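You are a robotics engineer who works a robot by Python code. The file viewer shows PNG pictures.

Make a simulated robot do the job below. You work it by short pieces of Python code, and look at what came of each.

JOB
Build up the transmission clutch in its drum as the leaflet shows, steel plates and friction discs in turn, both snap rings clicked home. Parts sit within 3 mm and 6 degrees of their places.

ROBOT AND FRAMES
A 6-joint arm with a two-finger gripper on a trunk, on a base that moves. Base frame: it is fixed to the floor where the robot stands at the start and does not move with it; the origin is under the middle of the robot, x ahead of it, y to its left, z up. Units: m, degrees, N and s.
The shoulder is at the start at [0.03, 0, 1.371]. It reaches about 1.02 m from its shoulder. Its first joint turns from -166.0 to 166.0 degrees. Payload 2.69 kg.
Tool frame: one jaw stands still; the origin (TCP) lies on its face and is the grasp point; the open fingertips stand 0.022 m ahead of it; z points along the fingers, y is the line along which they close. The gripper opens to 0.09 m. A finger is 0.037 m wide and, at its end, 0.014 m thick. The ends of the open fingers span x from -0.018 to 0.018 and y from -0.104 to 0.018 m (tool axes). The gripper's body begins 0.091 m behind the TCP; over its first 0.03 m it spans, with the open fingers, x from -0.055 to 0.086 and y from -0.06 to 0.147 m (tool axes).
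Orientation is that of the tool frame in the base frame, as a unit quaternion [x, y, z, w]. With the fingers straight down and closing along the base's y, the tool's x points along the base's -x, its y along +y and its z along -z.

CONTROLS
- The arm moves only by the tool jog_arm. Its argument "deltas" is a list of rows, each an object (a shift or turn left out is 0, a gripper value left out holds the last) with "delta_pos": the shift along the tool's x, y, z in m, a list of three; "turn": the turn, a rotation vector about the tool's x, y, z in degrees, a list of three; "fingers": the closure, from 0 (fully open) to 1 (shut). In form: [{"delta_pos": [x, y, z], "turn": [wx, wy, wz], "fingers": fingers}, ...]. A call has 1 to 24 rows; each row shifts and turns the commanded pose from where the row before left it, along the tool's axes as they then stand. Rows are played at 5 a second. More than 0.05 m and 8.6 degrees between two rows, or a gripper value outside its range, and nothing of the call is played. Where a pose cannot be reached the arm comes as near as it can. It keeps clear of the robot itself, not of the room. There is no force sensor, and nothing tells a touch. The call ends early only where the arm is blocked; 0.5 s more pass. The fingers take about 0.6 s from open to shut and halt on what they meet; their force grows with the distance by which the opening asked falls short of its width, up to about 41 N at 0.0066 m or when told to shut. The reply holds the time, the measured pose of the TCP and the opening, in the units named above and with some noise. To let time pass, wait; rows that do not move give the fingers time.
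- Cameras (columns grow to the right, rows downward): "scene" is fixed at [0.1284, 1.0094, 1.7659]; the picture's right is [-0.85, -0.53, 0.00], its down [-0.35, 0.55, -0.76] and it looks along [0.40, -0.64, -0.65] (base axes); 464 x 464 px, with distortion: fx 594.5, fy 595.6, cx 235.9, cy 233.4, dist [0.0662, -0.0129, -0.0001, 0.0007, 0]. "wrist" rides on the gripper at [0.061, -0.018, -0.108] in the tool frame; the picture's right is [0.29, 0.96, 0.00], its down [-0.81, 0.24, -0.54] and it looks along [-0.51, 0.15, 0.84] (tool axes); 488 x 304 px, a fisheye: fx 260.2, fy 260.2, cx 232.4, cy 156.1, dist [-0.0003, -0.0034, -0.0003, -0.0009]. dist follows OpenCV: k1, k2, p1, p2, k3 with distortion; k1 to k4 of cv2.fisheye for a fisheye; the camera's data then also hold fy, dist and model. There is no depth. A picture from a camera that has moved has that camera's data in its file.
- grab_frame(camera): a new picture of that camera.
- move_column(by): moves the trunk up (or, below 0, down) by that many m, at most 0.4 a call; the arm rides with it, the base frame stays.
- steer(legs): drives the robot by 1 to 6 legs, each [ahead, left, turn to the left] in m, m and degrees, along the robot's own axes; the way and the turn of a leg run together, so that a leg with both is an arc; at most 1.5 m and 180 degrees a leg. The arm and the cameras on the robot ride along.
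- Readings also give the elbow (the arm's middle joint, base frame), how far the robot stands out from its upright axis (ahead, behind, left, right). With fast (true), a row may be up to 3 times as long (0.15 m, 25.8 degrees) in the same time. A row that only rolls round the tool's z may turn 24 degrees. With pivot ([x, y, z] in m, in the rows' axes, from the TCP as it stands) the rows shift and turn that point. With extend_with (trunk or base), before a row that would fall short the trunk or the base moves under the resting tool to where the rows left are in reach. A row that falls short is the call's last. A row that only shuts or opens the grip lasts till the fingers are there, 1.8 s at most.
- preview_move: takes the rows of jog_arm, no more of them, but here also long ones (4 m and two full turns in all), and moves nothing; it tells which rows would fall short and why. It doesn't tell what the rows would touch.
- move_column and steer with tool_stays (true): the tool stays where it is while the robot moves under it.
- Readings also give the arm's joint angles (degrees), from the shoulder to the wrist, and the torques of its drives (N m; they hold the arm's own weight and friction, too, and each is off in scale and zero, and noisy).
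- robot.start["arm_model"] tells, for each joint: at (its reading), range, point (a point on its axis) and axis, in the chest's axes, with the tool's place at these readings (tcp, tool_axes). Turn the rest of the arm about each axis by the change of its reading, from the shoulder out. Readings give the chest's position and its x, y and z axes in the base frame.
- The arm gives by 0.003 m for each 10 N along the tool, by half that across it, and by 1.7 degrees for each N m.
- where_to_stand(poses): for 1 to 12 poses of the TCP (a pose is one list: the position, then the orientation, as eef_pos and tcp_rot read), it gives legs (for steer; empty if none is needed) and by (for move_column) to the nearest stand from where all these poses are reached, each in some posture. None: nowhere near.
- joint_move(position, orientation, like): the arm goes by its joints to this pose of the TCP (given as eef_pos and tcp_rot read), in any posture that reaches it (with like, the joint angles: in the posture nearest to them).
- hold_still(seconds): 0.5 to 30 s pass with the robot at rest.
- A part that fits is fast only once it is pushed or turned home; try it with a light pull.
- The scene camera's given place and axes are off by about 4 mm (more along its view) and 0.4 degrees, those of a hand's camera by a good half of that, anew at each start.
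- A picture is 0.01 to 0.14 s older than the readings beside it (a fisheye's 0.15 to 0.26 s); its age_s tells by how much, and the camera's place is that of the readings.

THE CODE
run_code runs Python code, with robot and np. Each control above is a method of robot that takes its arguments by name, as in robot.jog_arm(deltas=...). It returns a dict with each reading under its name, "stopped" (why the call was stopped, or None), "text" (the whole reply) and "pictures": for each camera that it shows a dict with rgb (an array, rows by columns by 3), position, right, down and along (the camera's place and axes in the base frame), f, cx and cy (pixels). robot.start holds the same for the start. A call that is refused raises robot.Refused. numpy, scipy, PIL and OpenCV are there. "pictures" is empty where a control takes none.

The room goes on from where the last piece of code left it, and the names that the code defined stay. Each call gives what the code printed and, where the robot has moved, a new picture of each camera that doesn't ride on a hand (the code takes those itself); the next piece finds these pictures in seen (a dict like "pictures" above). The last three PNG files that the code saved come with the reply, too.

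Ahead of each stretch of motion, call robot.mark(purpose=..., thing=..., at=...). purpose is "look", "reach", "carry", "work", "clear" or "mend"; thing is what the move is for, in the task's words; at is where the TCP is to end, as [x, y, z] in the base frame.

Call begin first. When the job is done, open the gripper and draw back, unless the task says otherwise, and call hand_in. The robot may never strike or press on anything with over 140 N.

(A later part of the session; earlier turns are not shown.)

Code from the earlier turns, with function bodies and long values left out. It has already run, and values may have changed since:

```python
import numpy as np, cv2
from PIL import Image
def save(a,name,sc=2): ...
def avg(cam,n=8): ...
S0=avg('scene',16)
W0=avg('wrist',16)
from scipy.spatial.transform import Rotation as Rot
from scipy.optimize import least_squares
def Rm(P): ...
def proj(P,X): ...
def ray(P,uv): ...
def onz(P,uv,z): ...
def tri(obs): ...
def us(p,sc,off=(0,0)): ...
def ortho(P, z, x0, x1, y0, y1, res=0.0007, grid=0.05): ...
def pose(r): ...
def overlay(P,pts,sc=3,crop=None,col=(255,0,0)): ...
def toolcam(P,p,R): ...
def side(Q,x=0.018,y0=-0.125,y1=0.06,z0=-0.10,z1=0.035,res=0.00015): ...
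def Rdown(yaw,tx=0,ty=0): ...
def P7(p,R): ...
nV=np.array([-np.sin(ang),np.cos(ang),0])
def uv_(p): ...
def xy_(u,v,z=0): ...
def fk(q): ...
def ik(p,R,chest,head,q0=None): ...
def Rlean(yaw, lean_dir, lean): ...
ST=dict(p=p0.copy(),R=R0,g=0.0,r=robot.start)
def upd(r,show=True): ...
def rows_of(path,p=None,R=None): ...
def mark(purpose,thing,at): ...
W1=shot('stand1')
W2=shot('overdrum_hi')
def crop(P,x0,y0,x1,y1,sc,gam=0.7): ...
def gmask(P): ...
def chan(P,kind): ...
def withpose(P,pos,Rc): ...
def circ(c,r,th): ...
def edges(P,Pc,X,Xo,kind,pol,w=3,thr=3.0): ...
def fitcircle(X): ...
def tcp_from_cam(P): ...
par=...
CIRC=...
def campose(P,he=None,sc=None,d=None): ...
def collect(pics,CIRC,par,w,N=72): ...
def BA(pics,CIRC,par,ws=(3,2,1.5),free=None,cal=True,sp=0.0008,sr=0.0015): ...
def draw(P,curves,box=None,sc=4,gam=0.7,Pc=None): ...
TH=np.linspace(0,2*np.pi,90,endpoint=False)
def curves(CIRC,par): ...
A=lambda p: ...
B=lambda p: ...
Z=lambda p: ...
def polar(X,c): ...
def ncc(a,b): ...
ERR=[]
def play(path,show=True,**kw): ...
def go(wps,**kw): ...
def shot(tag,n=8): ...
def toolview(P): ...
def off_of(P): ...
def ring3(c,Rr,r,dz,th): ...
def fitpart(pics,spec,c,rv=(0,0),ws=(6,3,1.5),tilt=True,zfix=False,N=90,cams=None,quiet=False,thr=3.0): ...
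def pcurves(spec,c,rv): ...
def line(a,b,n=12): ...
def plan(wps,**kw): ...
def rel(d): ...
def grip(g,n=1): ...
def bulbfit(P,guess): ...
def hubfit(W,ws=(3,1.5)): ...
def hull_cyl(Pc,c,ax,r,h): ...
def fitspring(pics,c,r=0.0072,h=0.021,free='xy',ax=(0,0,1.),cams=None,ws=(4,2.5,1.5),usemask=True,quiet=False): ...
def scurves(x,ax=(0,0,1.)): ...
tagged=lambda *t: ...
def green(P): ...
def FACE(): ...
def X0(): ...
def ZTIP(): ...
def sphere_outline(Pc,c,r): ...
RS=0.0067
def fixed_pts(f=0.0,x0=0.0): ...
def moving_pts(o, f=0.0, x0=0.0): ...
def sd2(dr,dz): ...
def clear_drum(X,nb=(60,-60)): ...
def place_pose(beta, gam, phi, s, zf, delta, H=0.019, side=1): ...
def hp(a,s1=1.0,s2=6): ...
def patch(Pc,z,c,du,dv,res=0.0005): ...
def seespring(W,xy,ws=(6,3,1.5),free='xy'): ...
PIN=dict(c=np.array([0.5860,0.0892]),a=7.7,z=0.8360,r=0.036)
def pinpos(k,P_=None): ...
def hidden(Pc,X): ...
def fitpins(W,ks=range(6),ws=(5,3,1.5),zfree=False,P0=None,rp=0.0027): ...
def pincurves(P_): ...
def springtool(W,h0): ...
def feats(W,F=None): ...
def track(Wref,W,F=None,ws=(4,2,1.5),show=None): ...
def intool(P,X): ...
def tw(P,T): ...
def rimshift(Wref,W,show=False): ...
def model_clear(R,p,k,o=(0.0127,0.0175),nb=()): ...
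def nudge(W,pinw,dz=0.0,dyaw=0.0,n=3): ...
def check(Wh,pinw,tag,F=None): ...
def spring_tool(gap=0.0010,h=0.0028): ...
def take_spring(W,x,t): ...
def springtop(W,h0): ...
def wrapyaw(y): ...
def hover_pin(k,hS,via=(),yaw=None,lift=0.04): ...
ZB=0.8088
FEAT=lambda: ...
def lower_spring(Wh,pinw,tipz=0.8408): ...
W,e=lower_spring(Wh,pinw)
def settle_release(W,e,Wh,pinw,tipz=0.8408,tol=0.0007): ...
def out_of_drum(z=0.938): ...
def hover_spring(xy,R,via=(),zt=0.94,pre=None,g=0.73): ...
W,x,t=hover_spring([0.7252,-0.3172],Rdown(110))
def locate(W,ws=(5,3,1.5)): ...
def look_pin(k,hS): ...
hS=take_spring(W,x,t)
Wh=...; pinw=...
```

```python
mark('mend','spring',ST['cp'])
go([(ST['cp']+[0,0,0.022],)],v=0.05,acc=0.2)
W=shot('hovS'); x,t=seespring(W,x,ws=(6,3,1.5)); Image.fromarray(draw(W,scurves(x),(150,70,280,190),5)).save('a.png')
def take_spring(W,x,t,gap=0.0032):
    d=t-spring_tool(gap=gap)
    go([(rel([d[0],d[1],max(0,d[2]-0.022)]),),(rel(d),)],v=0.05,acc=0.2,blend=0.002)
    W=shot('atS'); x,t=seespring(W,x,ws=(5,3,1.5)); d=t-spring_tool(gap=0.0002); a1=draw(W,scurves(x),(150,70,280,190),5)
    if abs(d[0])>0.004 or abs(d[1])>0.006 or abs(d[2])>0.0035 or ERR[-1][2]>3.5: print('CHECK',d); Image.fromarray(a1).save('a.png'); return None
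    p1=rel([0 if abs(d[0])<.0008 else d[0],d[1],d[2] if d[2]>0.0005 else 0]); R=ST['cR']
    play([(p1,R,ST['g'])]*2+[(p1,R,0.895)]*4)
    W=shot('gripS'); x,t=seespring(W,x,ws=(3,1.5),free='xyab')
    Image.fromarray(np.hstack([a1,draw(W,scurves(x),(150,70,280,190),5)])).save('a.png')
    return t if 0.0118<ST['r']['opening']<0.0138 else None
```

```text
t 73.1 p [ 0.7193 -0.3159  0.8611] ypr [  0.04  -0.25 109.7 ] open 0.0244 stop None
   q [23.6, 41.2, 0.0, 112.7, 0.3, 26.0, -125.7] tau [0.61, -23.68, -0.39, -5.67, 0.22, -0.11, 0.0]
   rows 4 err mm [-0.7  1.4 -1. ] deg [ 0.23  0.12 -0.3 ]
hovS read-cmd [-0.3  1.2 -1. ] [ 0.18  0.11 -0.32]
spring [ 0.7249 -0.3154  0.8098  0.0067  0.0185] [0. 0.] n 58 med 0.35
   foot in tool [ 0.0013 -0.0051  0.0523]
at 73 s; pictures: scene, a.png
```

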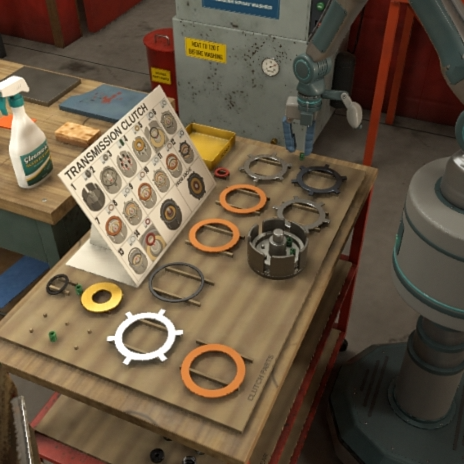

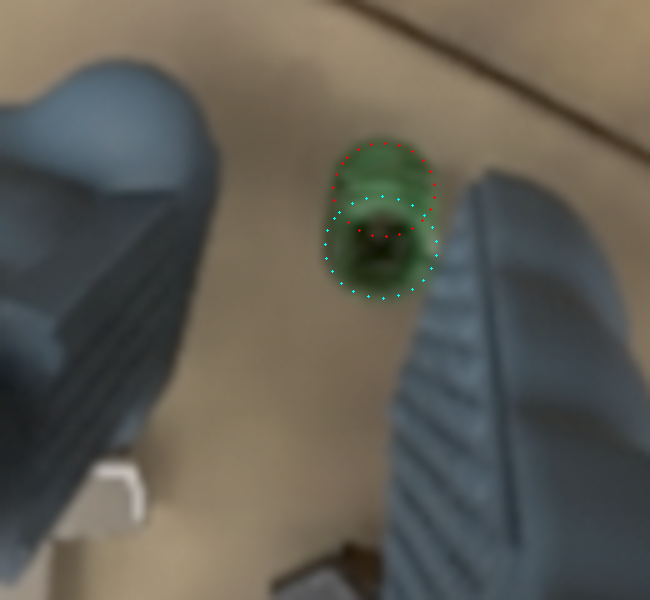

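```python
hS=take_spring(W,x,t); print(hS)
if hS is not None: Wh,pinw,aim=hover_pin(5,hS)
```

```text
t 74.2 p [ 0.7171 -0.3185  0.8382] ypr [  0.04  -0.25 109.7 ] open 0.0244 stop None
   q [24.0, 43.8, 0.0, 112.7, 0.4, 23.4, -126.2] tau [0.17, -24.52, -0.26, -5.69, -0.04, -0.03, 0.09]
   rows 4 err mm [ 0.6  1.2 -1.9] deg [ 0.23  0.12 -0.3 ]
atS read-cmd [-0.4  0.6 -1.9] [ 0.18  0.08 -0.24]
spring [ 0.7262 -0.3178  0.8098  0.0067  0.0185] [0. 0.] n 67 med 0.34
   foot in tool [ 0.0022 -0.01    0.0293]
t 76.0 p [ 0.7213 -0.3194  0.8384] ypr [  0.1   -0.35 109.7 ] open 0.0127 stop None
   q [24.0, 44.2, 0.0, 111.7, 0.5, 24.3, -126.2] tau [0.33, -23.82, -0.29, -5.62, 0.0, -0.01, 0.05]
   rows 6 err mm [ 0.6  1.  -1.7] deg [ 0.29  0.22 -0.3 ]
gripS read-cmd [ 0.8  0.7 -2. ] [ 0.3   0.24 -0.28]
spring [ 0.7281 -0.3166  0.8098  0.0067  0.0185] [-2.5 -3.8] n 49 med 0.37
   foot in tool [-0.0005 -0.0073  0.0293]
[-0.0005 -0.0073  0.0293]
t 80.3 p [0.6042 0.0558 0.9092] ypr [  0.26  -0.25 124.31] open 0.0127 stop None
   q [-24.8, 30.0, 0.0, 124.8, 0.8, 25.1, -92.5] tau [0.15, -19.67, -0.36, -5.73, 0.09, 0.02, 0.04]
   rows 16 err mm [ 2.7  1.2 -0.1] deg [ 0.06  0.36 -0.39]
hovPin read-cmd [2.3 0.2 0.4] [ 0.08  0.35 -0.28]
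locate d [-1.2  1.8 -0.6] n [31, 49, 59] med 0.25
pins [0.5845 0.0875 7.6996 0.8354] rp 0.0030 used [5] n 24 med 0.09
fit [0.6064 0.0614 0.8987] tilt deg [-0.  0.] n 34 med 0.18 inl 31
pin [0.6065 0.0591 0.8354] vs [0.6072 0.0591 0.8354] in tool [ 0.0004 -0.0049  0.0736] spring [-0.0018 -0.0067  0.0293]
at 80 s; pictures: scene, a.png, b.png
```

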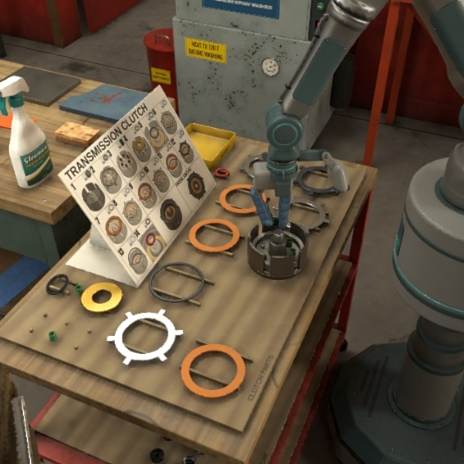

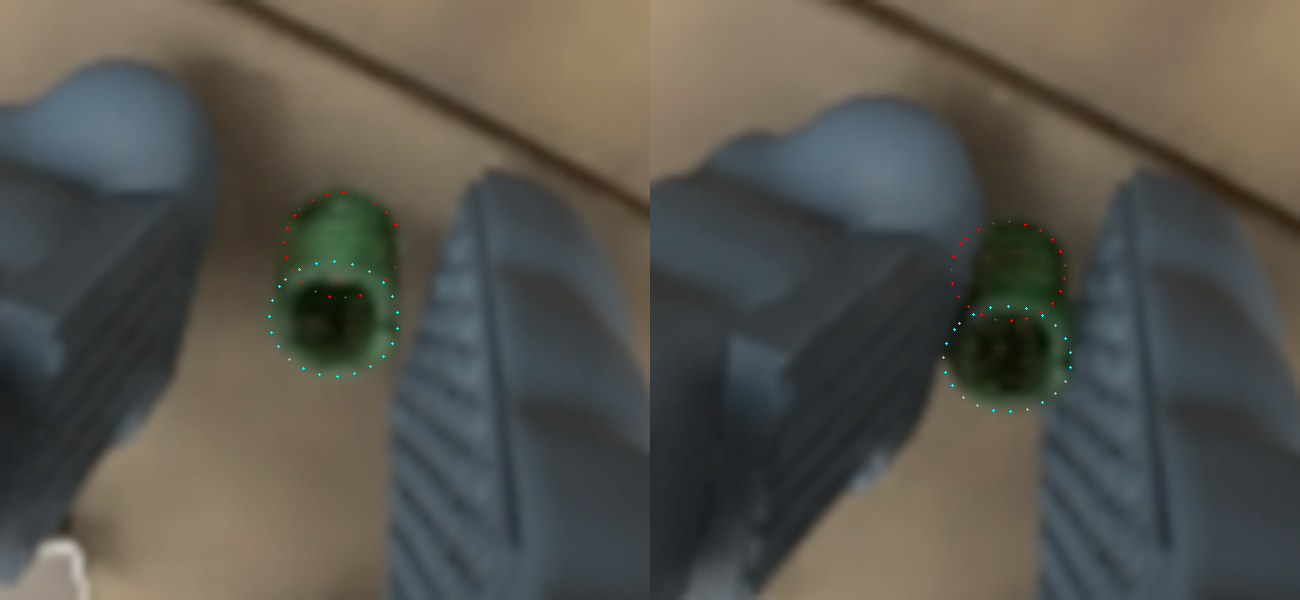

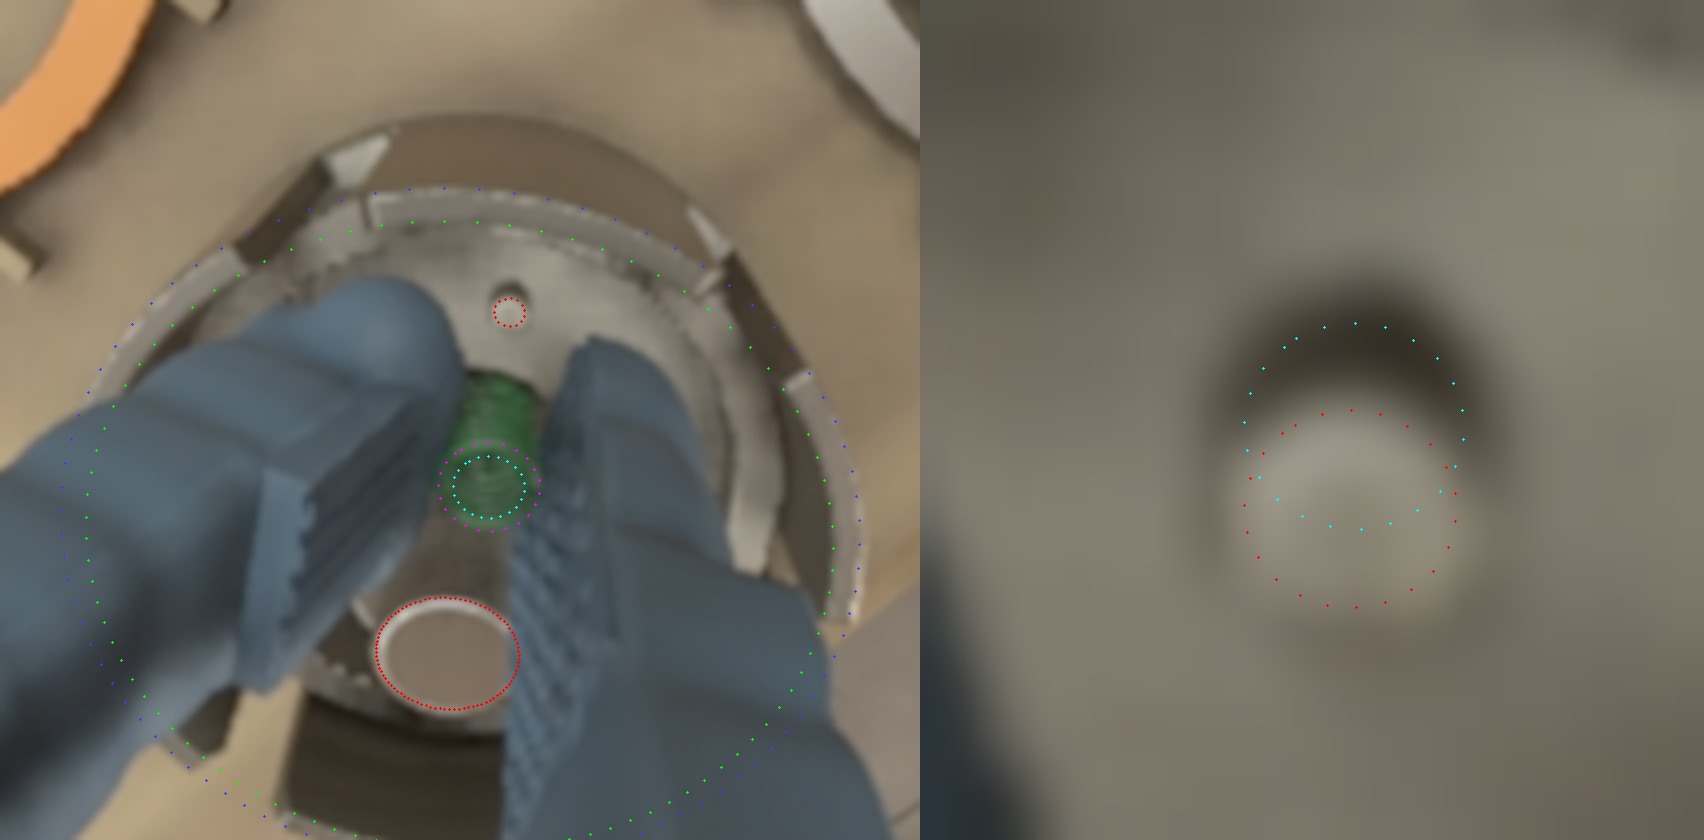

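```python
def springxy(W,hS):
    c=tw(W,hS); x=fitspring([W],c+[0,0,.001],RS,.0185,free='xy',ws=(3,1.5),usemask=False); return intool(W,x[:3]-[0,0,.001])
s2=springxy(Wh,hS); print(s2,aim); aim[0]=(aim[0]+s2[0])/2+0.0002
W,e=lower_spring(Wh,pinw,0.8420)
W=settle_release(W,e,Wh,pinw,tipz=0.8412,tol=0.0007)
```

```text
spring [0.607  0.0612 0.8807 0.0067 0.0185] [0. 0.] n 57 med 0.51
[-0.0013 -0.0064  0.0293] [-0.0018 -0.0067  0.0293]
t 82.1 p [0.6013 0.0534 0.8716] ypr [  0.1    0.05 124.31] open 0.0127 stop None
   q [-25.0, 35.2, 0.0, 125.1, -0.3, 19.8, -91.3] tau [0.61, -18.07, 0.37, -5.13, 0.31, -0.3, -0.18]
   rows 7 err mm [0.6 1.2 1.9] deg [-0.1   0.05 -0.39]
atPin read-cmd [1.  0.6 1.8] [-0.13  0.07 -0.31]
track d [-0.9 -0.2 -0.8] [0.05 0.02 0.  ] sd [0.1 0.1 0.1] n [64, 6, 59, 42, 8, 45] med 0.2
pin-foot [ 0.9   1.56 -5.92] tool [-0.78 -1.64  5.91] tip z 0.8431
t 82.7 p [0.6014 0.0535 0.8716] ypr [  0.36   0.06 124.31] open 0.0127 stop None
   q [-25.0, 35.3, 0.0, 124.8, -0.4, 20.1, -91.2] tau [0.82, -17.52, -0.1, -5.98, 0.13, -0.9, -0.09]
   rows 3 err mm [-0.2 -0.2  3.9] deg [-0.25  0.26 -0.39]
atPin read-cmd [ 0.2 -0.9  3.7] [-0.27  0.25 -0.34]
track d [-0.9 -0.  -1.1] [0. 0. 0.] sd [0.1 0.1 0.1] n [64, 59, 45, 8, 45] med 0.16
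pin-foot [ 0.92  1.44 -5.6 ] tool [-0.68 -1.61  5.59] tip z 0.8429
t 83.4 p [0.6011 0.0555 0.8712] ypr [  0.41   0.21 124.31] open 0.0127 stop None
   q [-25.1, 35.5, 0.0, 124.4, -0.8, 20.5, -90.6] tau [-0.36, -17.39, -0.07, -6.54, 0.32, -1.76, -0.12]
   rows 3 err mm [-1.5  0.3  3.5] deg [-0.41  0.21 -0.39]
atPin read-cmd [-1.1 -1.   2.8] [-0.46  0.27 -0.35]
track d [ 0.4 -0.3 -0.2] [-0.  0. -0.] sd [0.1 0.1 0.1] n [62, 55, 47, 10, 45] med 0.16
pin-foot [-0.03  0.57 -5.56] tool [-0.51 -0.34  5.55] tip z 0.8429
t 84.2 p [0.601  0.0557 0.8713] ypr [  0.4    0.22 124.05] open 0.0161 stop None
   q [-25.1, 35.5, 0.0, 124.4, -0.5, 20.4, -90.7] tau [-0.36, -16.95, 0.08, -7.18, 0.19, -1.85, -0.08]
   rows 3 err mm [-1.6  0.5  3.6] deg [-0.41  0.21 -0.65]
rel read-cmd [-0.8 -0.4  3.5] [-0.39  0.27 -0.57]
track d [-0.3 -1.  -0.8] [0.02 0.   0.  ] sd [0.1 0.1 0.1] n [65, 54, 40, 8, 45] med 0.16
at 84 s; pictures: scene, a.png
```

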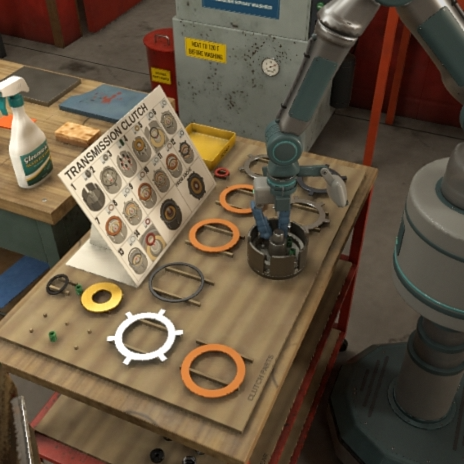

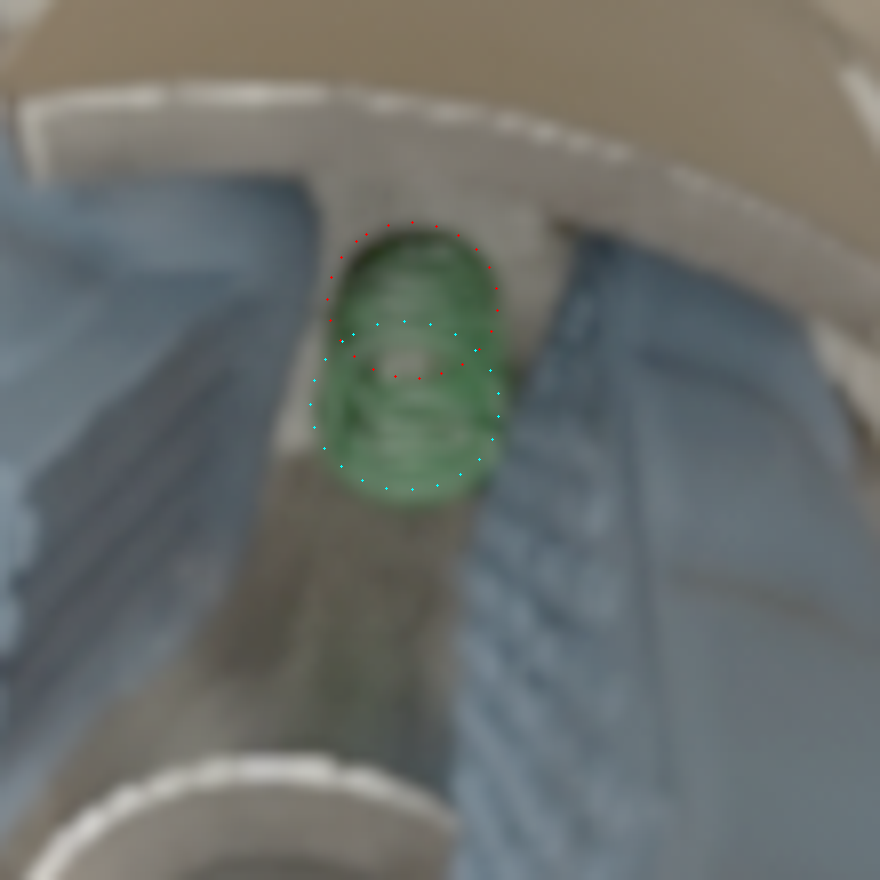

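```python
Sc=campose(S0); C0=campose(W0); C1=campose(W1); C2=campose(W2)
Image.fromarray(np.hstack([crop(W0,140,200,240,290,8,.8),crop(S0,170,110,250,200,8,.8)])).save('a.png')
Image.fromarray(np.hstack([crop(W1,170,155,240,245,8,.8),crop(W2,40,130,130,220,8,.8)])).save('b.png')
xF=fitspring([W0],[*onz(C0,us((645,775),3),0.819)[0][:2],ZB+.001],RS,.0185,ws=(3,1.5)); print(uv_(xF))
```

```text
spring [ 1.0071 -0.1037  0.8098  0.0067  0.0185] [0. 0.] n 16 med 0.27
[ 0.9807 -0.2514]
at 84 s; pictures: a.png, b.png
```

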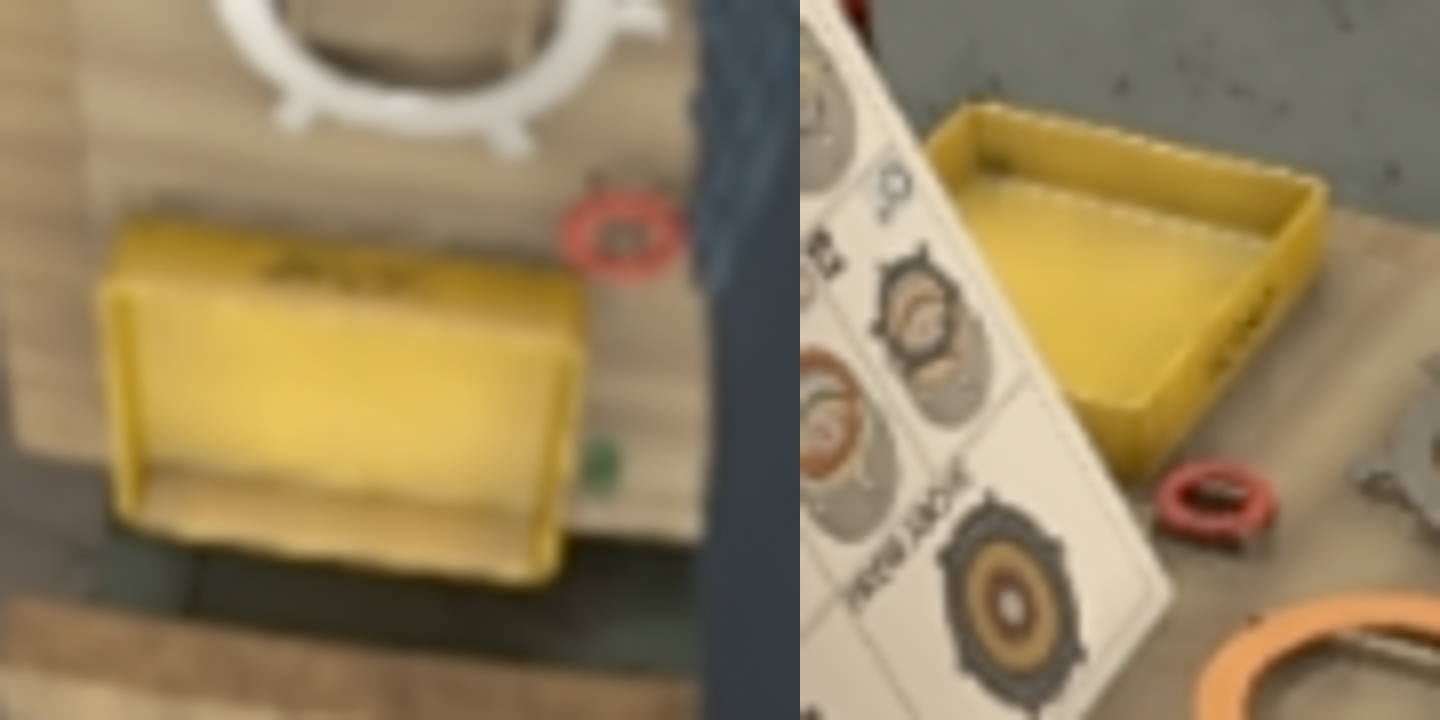

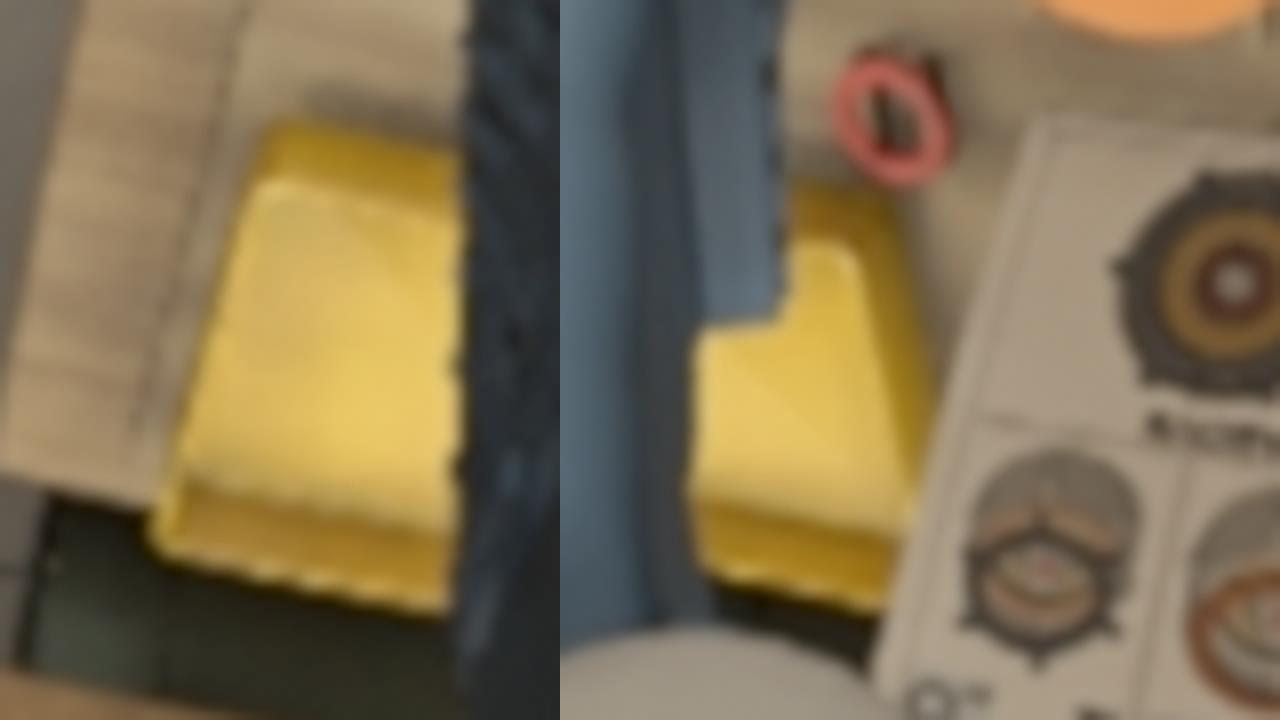

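```python
a0=lambda p:us(p,8,(140,200)); aS=lambda p:us((p[0]-800,p[1]),8,(170,110)); a1=lambda p:us(p,8,(170,155)); a2=lambda p:us((p[0]-560,p[1]),8,(40,130))
def pr(nm,obs):
    X,e=tri(obs); print(nm,X,'uv',uv_(X),[np.abs(a).max() for a in e]); return X
pr('tray near-left top',[(C0,a0((582,345))),(Sc,aS((1143,410))),(C2,a2((858,245)))])
pr('tray near-right top',[(C0,a0((103,277))),(Sc,aS((1325,182))),(C1,a1((252,182)))])
pr('tray far-right top',[(C0,a0((118,528))),(Sc,aS((975,103))),(C1,a1((148,552)))])
print('tray far-left',uv_(onz(C0,a0((555,583)),0.838)[0]))
Lbr=pr('leaf br',[(C2,a2((1032,118))),(Sc,aS((1172,597)))])
# leaflet edge: two planes
def plane(P,u1,u2): r=ray(P,[u1,u2]); n=np.cross(r[0],r[1]); n/=np.linalg.norm(n); return n,n@P['position']
n1,d1=plane(Sc,aS((1172,597)),us((478,256),3)); n2,d2=plane(C2,a2((1032,118)),a2((872,672)))
r=ray(Sc,us((478,256),3))[0]; t=(d2-n2@Sc['position'])/(n2@r); Ltr=Sc['position']+t*r; print('leaf tr',Ltr,uv_(Ltr))
ch=np.array(ST['r']['chest position']); hd=ST['r']['robot x, y, heading'][2]; print(ch,uv_(ch),hd,ST['r']['trunk travel left (down, up)'])
for yaw,ld,ln in((98.5,188.5,0),(98.5,188.5,4),(98.5,278.5,8),(188.5,278.5,10),(143,233,10)):
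    R=Rlean(yaw,ld,ln); p=np.array([xF[0],xF[1],ZB])-R.apply(spring_tool()); print(yaw,ld,ln,ik(p,R,ch,hd,[0,70,0,50,0,60,-yaw+8 if yaw<170 else 165]))
```

```text
tray near-left top [ 0.9093 -0.1327  0.8413] uv [ 0.8797 -0.2656] [np.float64(0.27), np.float64(0.48), np.float64(0.75)]
tray near-right top [ 0.9352 -0.2951  0.8399] uv [ 0.8813 -0.4301] [np.float64(0.73), np.float64(0.54), np.float64(0.53)]
tray far-right top [ 1.0815 -0.2762  0.8425] uv [ 1.0288 -0.433 ] [np.float64(0.38), np.float64(0.97), np.float64(0.75)]
tray far-left [ 1.0374 -0.2632]
leaf br [ 0.8682 -0.0854  0.8098] uv [ 0.846  -0.2128] [np.float64(0.72), np.float64(0.45)]
leaf tr [ 1.0167 -0.0636  1.0698] [ 0.9961 -0.2132]
[ 0.2102 -0.1839  1.1398] [ 0.1807 -0.2129] 7.8 [-0.209, 0.331]
98.5 188.5 0 (array([  2.2,  78.9,   0. ,  33.2,   0.1,  68. , -93. ]), 0.0)
98.5 188.5 4 (array([  2.3,  73.6,   0. ,  44.7,   0.3,  57.8, -93.2]), 0.0)
98.5 278.5 8 (array([  5. ,  80.3,   0. ,  30.7,   8.5,  70.1, -98.7]), 0.0)
188.5 278.5 10 (array([  6.2,  85.6,   0. ,  20. ,  10.3,  76. , 170.5]), 0.0)
143 233 10 (array([   5.3,   71.9,    0. ,   49.1,    9.7,   53.1, -145.9]), 0.0)
at 84 s; pictures: none, as the robot has not moved
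```

```python
S5=avg('scene',16); S5['tag']='scene'
r=ST['r']; q=np.array(r['joint angles']); Rc=Rot.from_euler('z',hd,degrees=True); pt,Rt,pts=fk(q); off=tw(W,[0,0,0])-(ch+Rc.apply(pt)); wc=tw(W,[0,0,-0.238]); el=ch+Rc.apply(pts[3])+off
a6=np.cross(wc-el,W['Re'].apply([0,0,1])); a6/=np.linalg.norm(a6)
def cax(c,a,r,n=40):
    e1=np.cross(a,[0.1,0.2,1]); e1/=np.linalg.norm(e1); e2=np.cross(a,e1); t=np.linspace(0,2*np.pi,n,endpoint=False); return c+r*(np.outer(np.cos(t),e1)+np.outer(np.sin(t),e2))
zt_=W['Re'].apply([0,0,1]); fa=(wc-el)/np.linalg.norm(wc-el)
cs=[np.r_[cax(wc+a6*.05,a6,.043),cax(wc-a6*.05,a6,.043)],np.r_[cax(tw(W,[0,0,-.125]),zt_,.04),cax(tw(W,[0,0,-.17]),zt_,.04)],np.r_[cax(wc-fa*.1,fa,.045),cax(wc-fa*.2,fa,.045)],
 tw(W,np.r_[line([-.055,-.06,-.121],[-.055,.147,-.121],20),line([-.055,-.06,-.091],[-.055,.147,-.091],20),line([.035,.147,-.091],[-.055,.147,-.091],9)])]
Image.fromarray(draw(S5,cs,(225,80,365,270),7)).save('a.png')
```

```text
at 84 s; pictures: a.png
```

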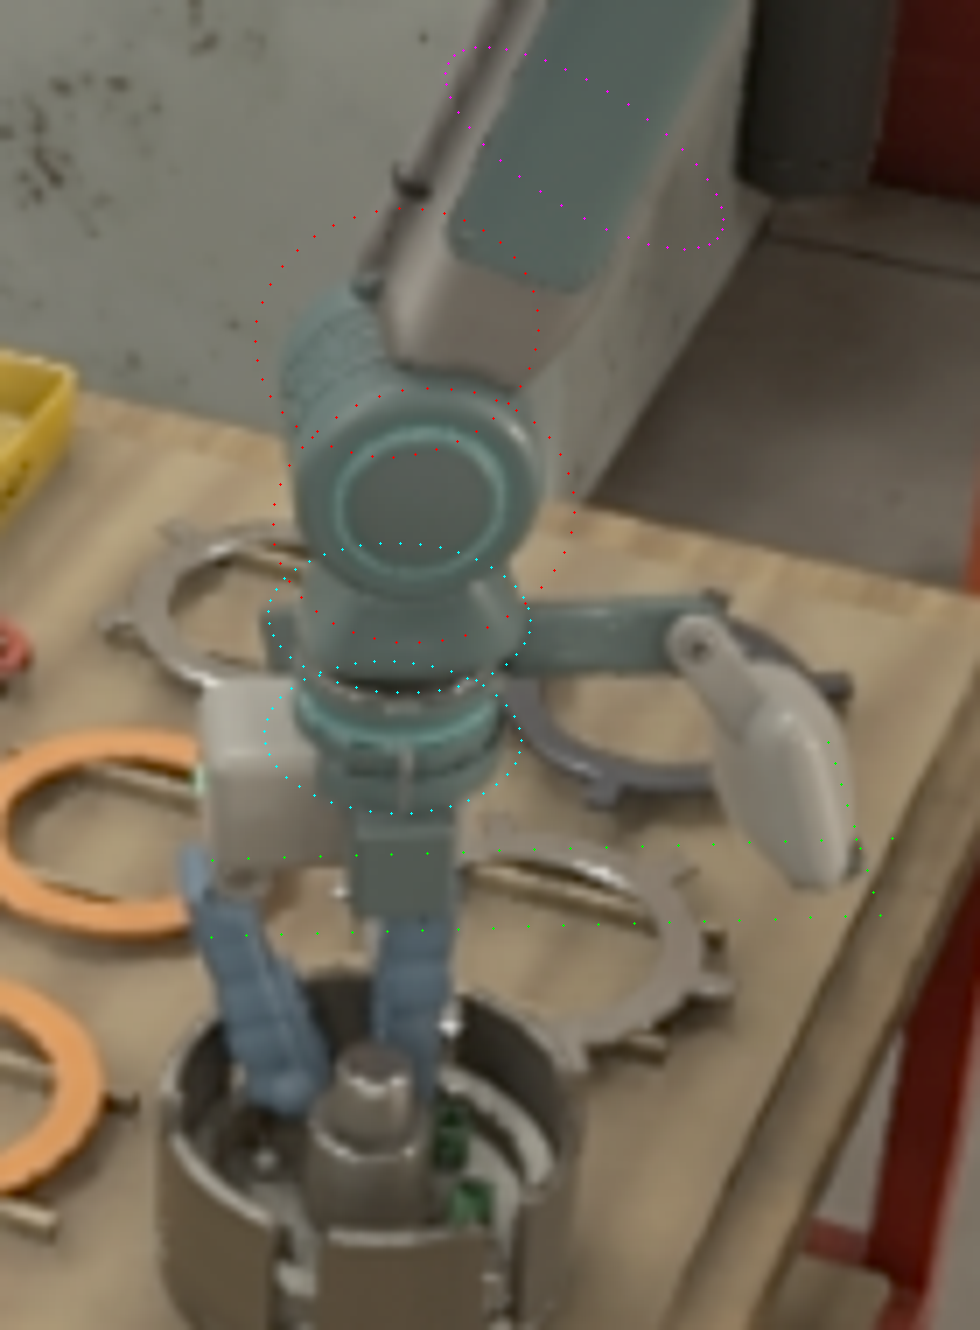

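```python
print('bench edge',[uv_(onz(C0,us((425,828),3),z)[0]) for z in(0.8,0.9)],[uv_(onz(C1,us((490,715),3),z)[0]) for z in(0.8,0.9)],tri([(C0,us((420,862),3)),(C1,us((478,745),3))]))
RF=Rlean(98.5,278.5,12); footF=np.array([xF[0],xF[1],ZB]); hF=np.array([0.0140,FACE()-RS-0.003,ZTIP()+0.002])
tgF=footF-RF.apply(hF); hov=tgF+RF.apply([0,0,-0.09])
wp=out_of_drum()+[(xy_(0.66,-0.10,0.945),None,0.73),(xy_(0.80,-0.27,0.95),RF),(xy_(0.95,-0.275,0.945),),(hov,)]
path=plan(wp,p=ST['cp'],R=ST['cR'],v=0.2,acc=0.35,blend=0.02,w=40); print(len(path),hov,uv_(hov))
pv=robot.preview_move(deltas=rows_of(path,ST['cp'],ST['cR'])[:24]); print(pv['text'])
```

```text
bench edge [array([ 1.1868, -0.5036]), array([ 1.0077, -0.4596])] [array([ 1.1673, -0.4926]), array([ 1.0375, -0.4856])] (array([ 1.1871, -0.3181,  0.8736]), [array([-1.13, -1.58]), array([1.25, 2.1 ])])
17 [ 0.9998 -0.1161  0.9286] [ 0.9716 -0.2626]
every row is in reach
at 84 s; pictures: scene
```

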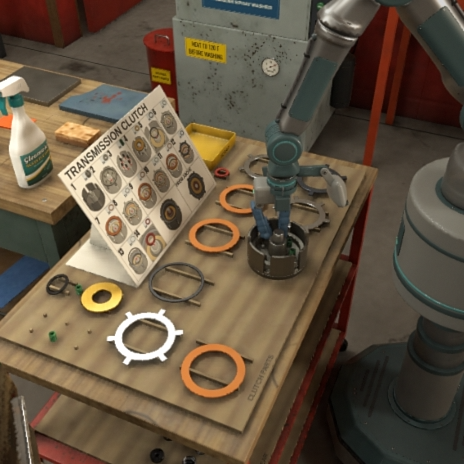

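```python
mark('reach','spring',tgF); play(path)
W=shot('hovF',12); x,t=seespring(W,xF,ws=(8,4,2,1.5))
def uvline(a,b,n=30): return np.array([xy_(*q) for q in np.linspace(a,b,n)])
tray=lambda:[uvline((0.88,-0.2645,0.841),(1.03,-0.2645,0.841)),uvline((0.846,-0.213,0.81),(0.996,-0.213,1.07))]
Image.fromarray(draw(W,scurves(x)+tray(),None,3)).save('a.png')
```

```text
t 88.1 p [ 1.0025 -0.1168  0.9267] ypr [  0.18 -12.15  98.3 ] open 0.0238 stop None
   q [6.8, 71.4, 0.0, 35.4, 12.5, 75.1, -100.8] tau [1.27, -33.49, 0.05, -10.28, 0.48, 0.09, -0.01]
   rows 17 err mm [ 2.7 -0.7 -1.9] deg [ 0.12  0.19 -0.16]
hovF read-cmd [ 2.2 -0.7 -2.1] [ 0.16  0.24 -0.13]
spring [ 1.0119 -0.0994  0.8098  0.0067  0.0185] [0. 0.] n 33 med 0.18
   foot in tool [ 0.0094 -0.0127  0.1183]
at 88 s; pictures: scene, a.png
```

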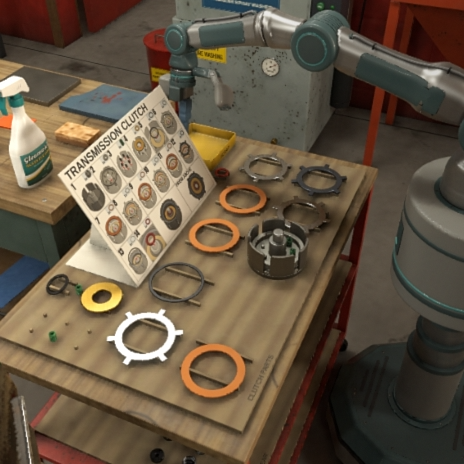

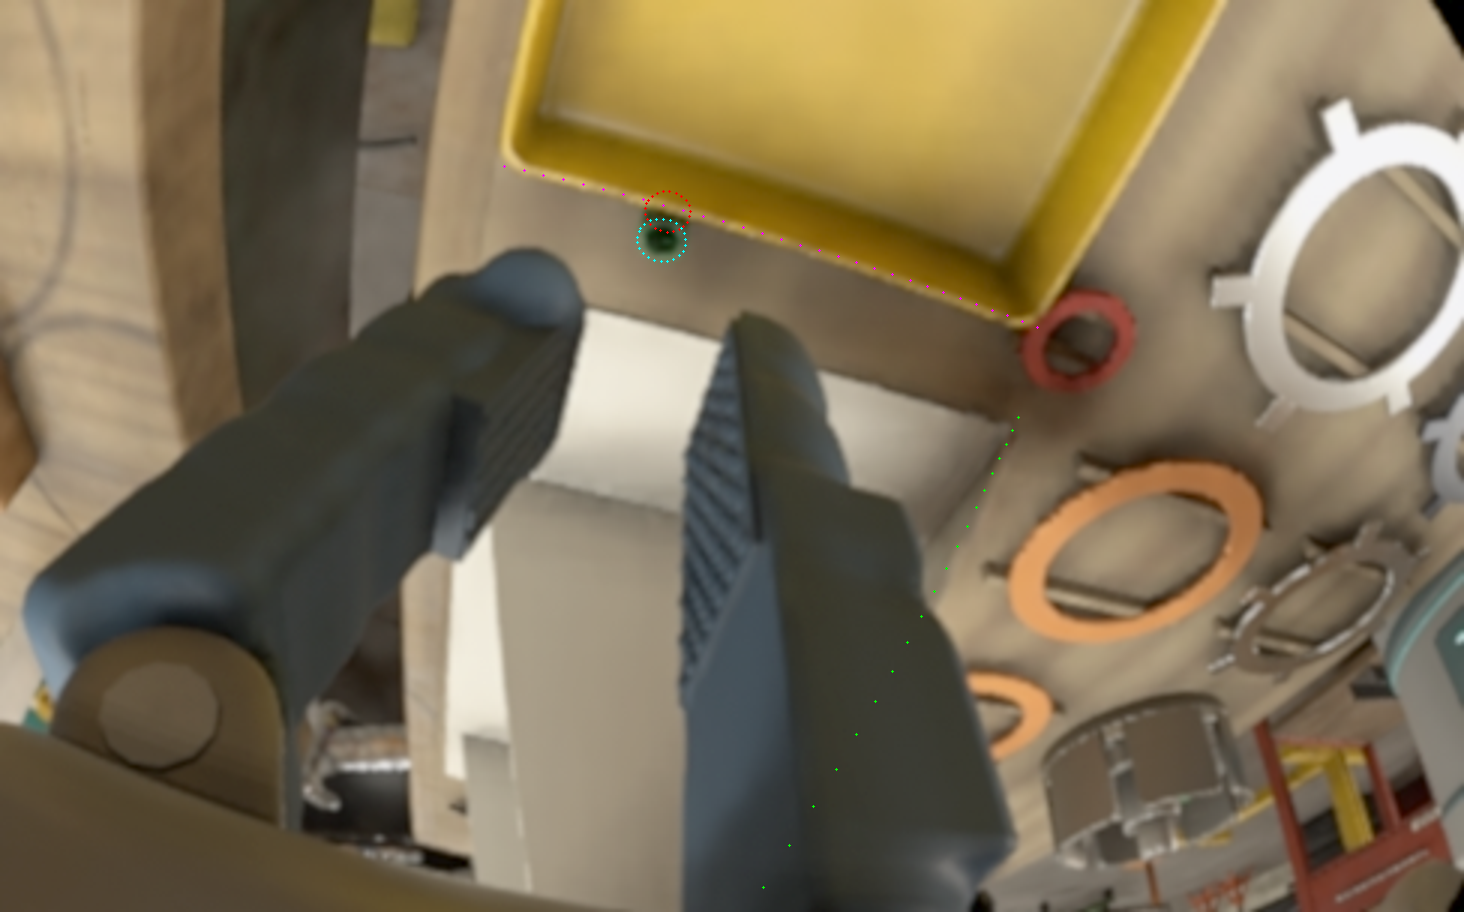

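```python
hF=np.array([0.0125,FACE()-RS-0.003,ZTIP()+0.0025]); d=t-hF
go([(rel([d[0],d[1],d[2]-0.05]),),(rel([d[0],d[1],d[2]-0.027]),)],v=0.08,acc=0.25,blend=0.01)
W=shot('hovF2',12); x,t=seespring(W,x,ws=(6,3,2,1.5))
Image.fromarray(draw(W,scurves(x)+tray(),(120,20,340,200),6)).save('a.png')
```

```text
t 90.4 p [ 1.0026 -0.0986  0.8685] ypr [  0.09 -12.22  98.31] open 0.024 stop None
   q [5.6, 76.1, 0.0, 34.6, 12.9, 70.9, -100.5] tau [0.52, -33.72, 0.43, -10.18, 0.36, 0.01, 0.13]
   rows 6 err mm [ 1.5  1.3 -0.7] deg [ 0.2   0.12 -0.17]
hovF2 read-cmd [ 0.9  0.4 -1.5] [ 0.2   0.2  -0.07]
spring [ 1.0102 -0.0987  0.8098  0.0067  0.0185] [0. 0.] n 37 med 0.17
   foot in tool [ 0.0129 -0.0084  0.0575]
at 90 s; pictures: scene, a.png
```

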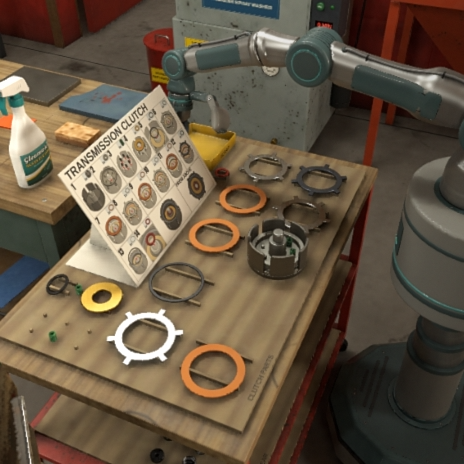

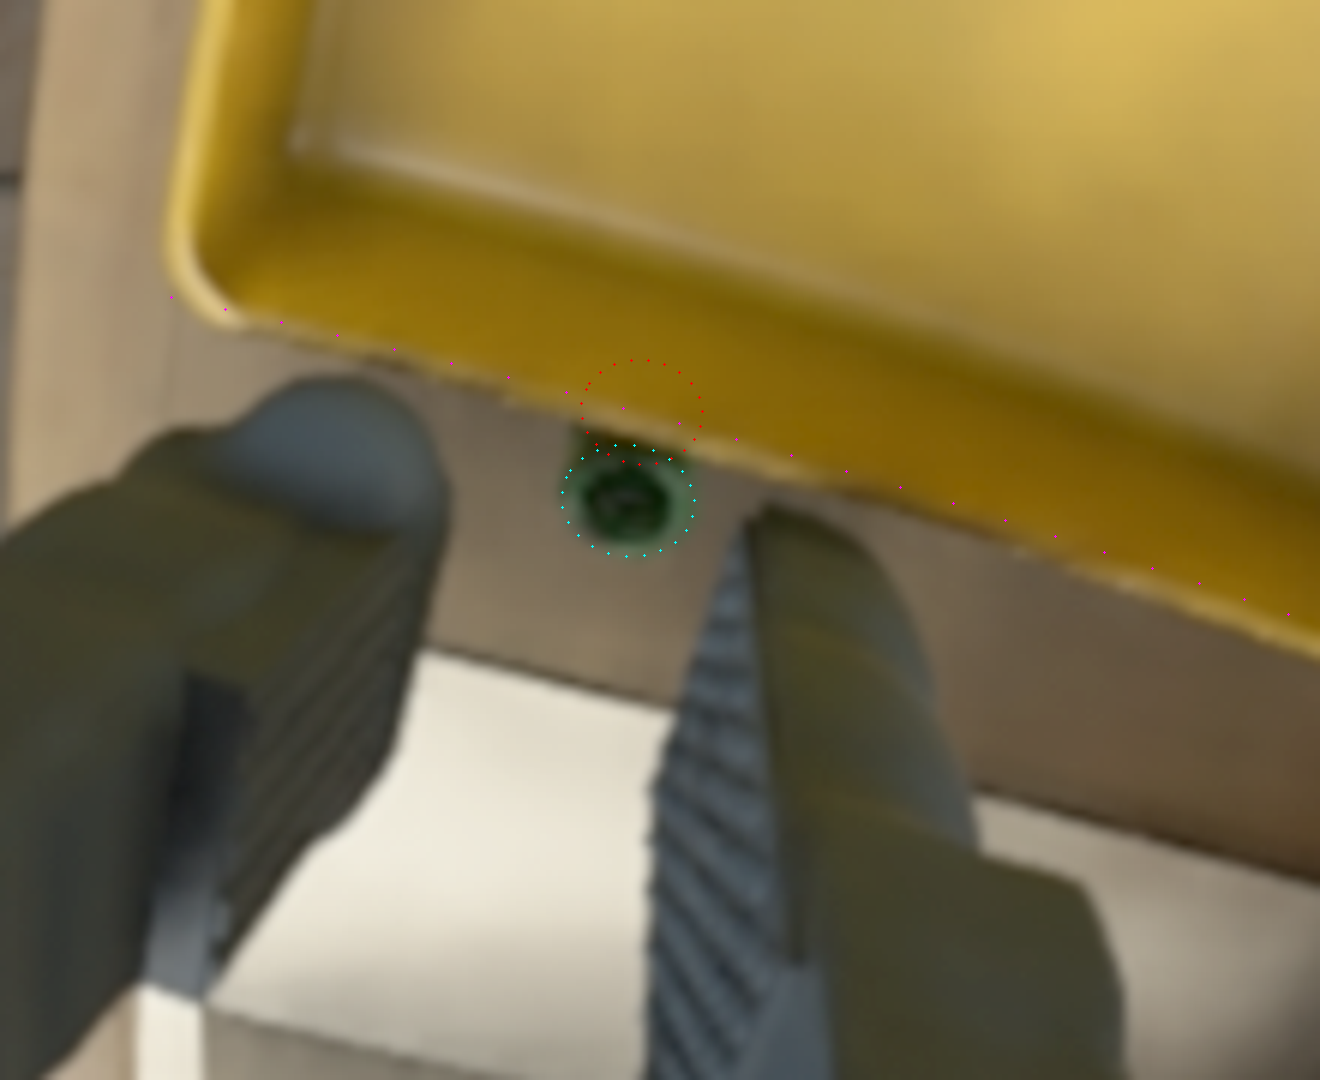

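```python
hF=np.array([0.0135,FACE()-RS-0.003,ZTIP()+0.0030]); d=t-hF
go([(rel([d[0]-0.003,d[1],0.004]),),(rel([d[0]-0.0028,d[1],d[2]-0.011]),),(rel(d),)],v=0.03,acc=0.15,blend=0.002)
W=shot('atF',12); x,t=seespring(W,x,ws=(5,3,2,1.5))
Image.fromarray(draw(W,scurves(x)+tray(),(150,50,290,170),8)).save('a.png')
```

```text
t 92.0 p [ 1.0001 -0.0935  0.8423] ypr [  0.09 -12.22  98.31] open 0.024 stop None
   q [5.1, 77.8, 0.0, 35.1, 13.1, 68.8, -100.6] tau [0.64, -34.63, 0.03, -10.39, 0.44, -0.02, -0.02]
   rows 6 err mm [ 0.5  0.3 -0.6] deg [ 0.2   0.12 -0.17]
atF read-cmd [-0.  -0.6 -1. ] [ 0.19  0.2  -0.06]
spring [ 1.011  -0.1016  0.8098  0.0067  0.0185] [0. 0.] n 38 med 0.37
   foot in tool [ 0.0156 -0.0104  0.0304]
at 92 s; pictures: scene, a.png
```

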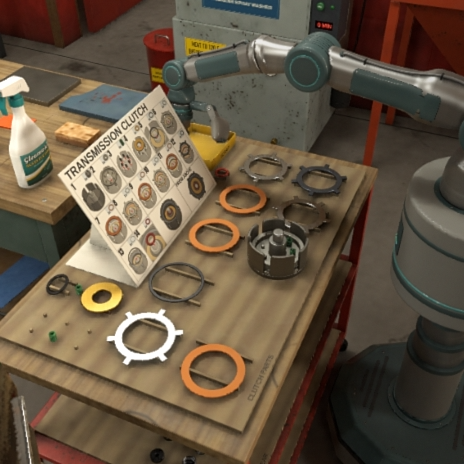

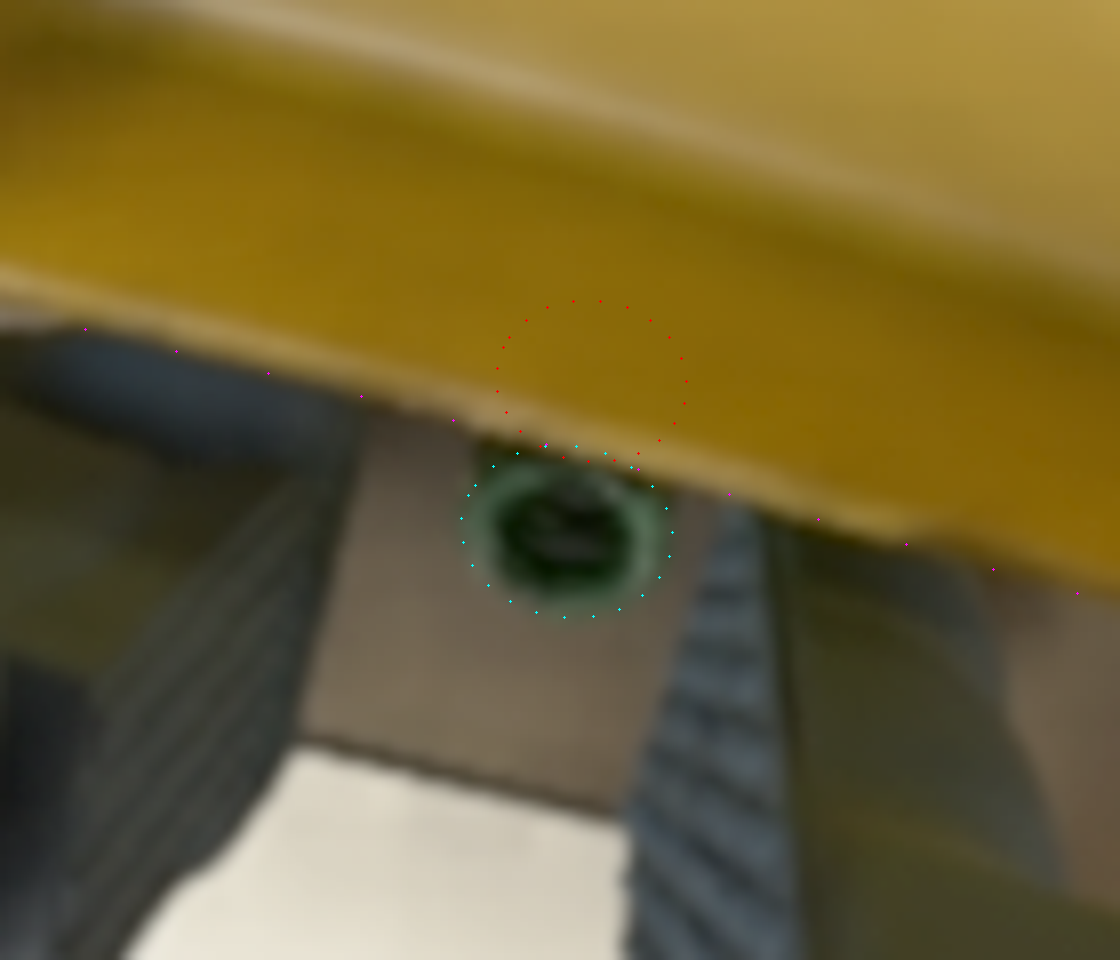

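```python
p1=rel([0.0026,-0.0042,0.0]); R=ST['cR']
play([((ST['cp']+p1)/2,R,0.73),(p1,R,0.73),(p1,R,0.73)]+[(p1,R,0.895)]*4)
W=shot('gripF',12); x,t=seespring(W,x,ws=(5,3,2,1.5)); WgF=W
Image.fromarray(draw(W,scurves(x)+tray(),(150,50,290,170),8)).save('a.png')
```

```text
t 94.1 p [ 1.0057 -0.0968  0.8426] ypr [  0.25 -12.23  98.3 ] open 0.0129 stop None
   q [5.2, 80.1, 0.0, 30.3, 12.8, 71.4, -100.1] tau [-0.1, -32.75, -0.2, -10.56, 0.54, 0.12, 0.03]
   rows 7 err mm [ 1.6 -1.1  0.3] deg [ 0.19  0.28 -0.15]
gripF read-cmd [ 0.7 -1.1 -0.4] [ 0.11  0.36 -0.12]
spring [ 1.0109 -0.1006  0.8098  0.0067  0.0185] [0. 0.] n 30 med 0.59
   foot in tool [ 0.0116 -0.0057  0.0314]
at 94 s; pictures: scene, a.png
```

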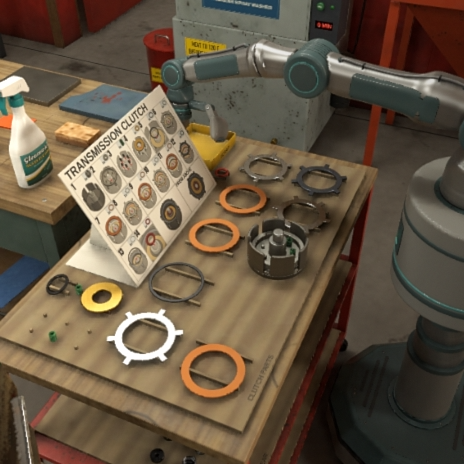

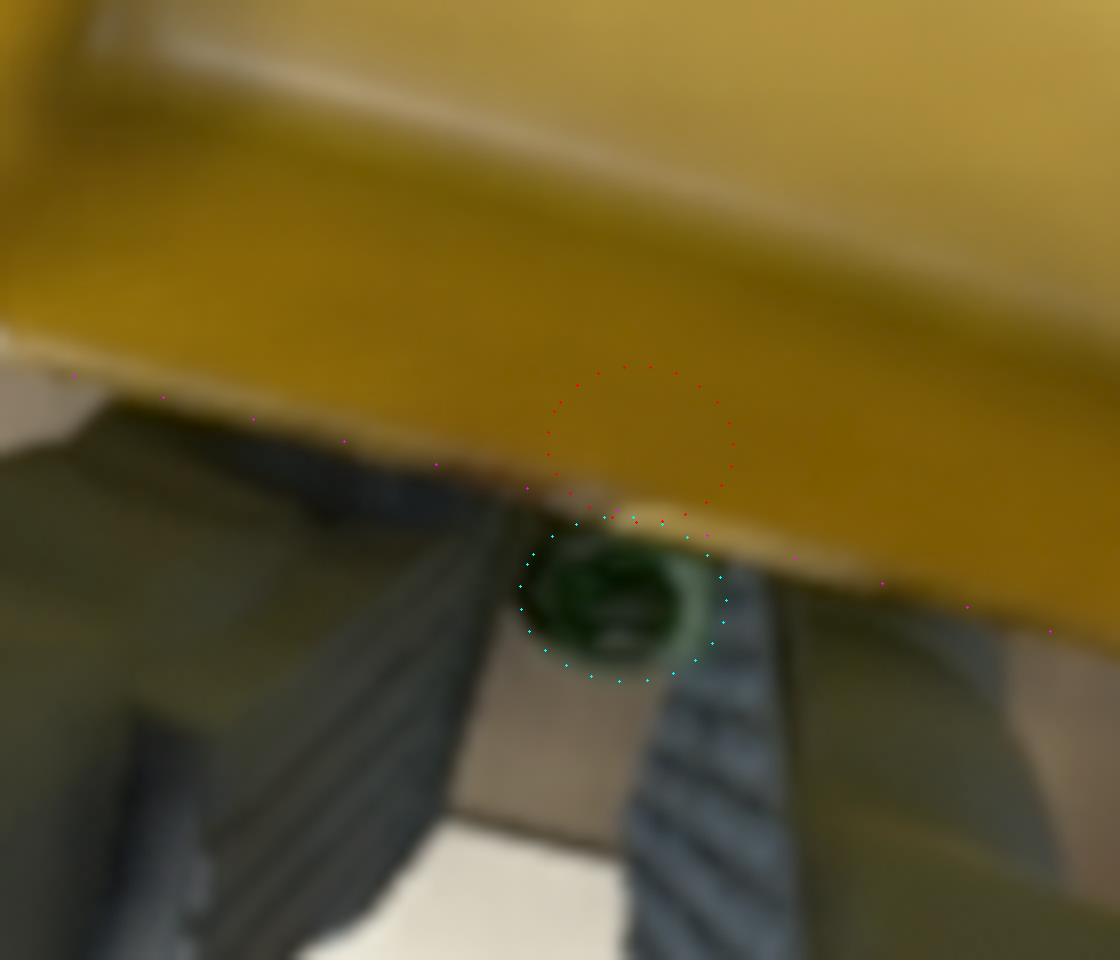

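```python
hF=t.copy(); spot=np.array([0.674,0.016,ZB]); RG=Rot.from_euler('z',45,degrees=True)*RF
tg=spot-RG.apply(hF); mark('carry','spring',tg); p=ST['cp']
go([(p+0.002*nV+[0,0,0.022],),(p-0.012*nV+[0,0,0.065],),(xy_(0.95,-0.275,0.93),),(xy_(0.80,-0.27,0.93),),(np.r_[tg[:2],0.92],RG),(tg+[0,0,0.012],)],v=0.17,acc=0.25,blend=0.012,w=35)
W=shot('setF',12); W['d']=np.zeros(6); c=tw(W,hF)
x=fitspring([W],c+[0,0,.001],RS,.0185,free='xyab',ws=(5,3,1.5),usemask=False); print(intool(W,x[:3]-[0,0,.001]),hF,c)
Image.fromarray(draw(W,scurves(x),(130,30,310,170),7)).save('a.png')
```

```text
t 99.2 p [0.6687 0.0152 0.8534] ypr [  0.08 -12.31 143.41] open 0.0129 stop None
   q [-11.6, 42.5, 0.0, 112.9, 19.0, 32.8, -140.7] tau [0.97, -23.51, 0.13, -5.29, 0.22, 0.27, 0.09]
   rows 20 err mm [ 1.9  0.9 -0.5] deg [ 0.12  0.29 -0.07]
setF read-cmd [ 1.2  0.8 -0.1] [ 0.14  0.33 -0.02]
spring [0.6753 0.0177 0.8217 0.0067 0.0185] [1.2 1.5] n 67 med 0.23
[ 0.0113 -0.0064  0.0315] [ 0.0116 -0.0057  0.0314] [0.6751 0.0169 0.8207]
at 99 s; pictures: scene, a.png
```

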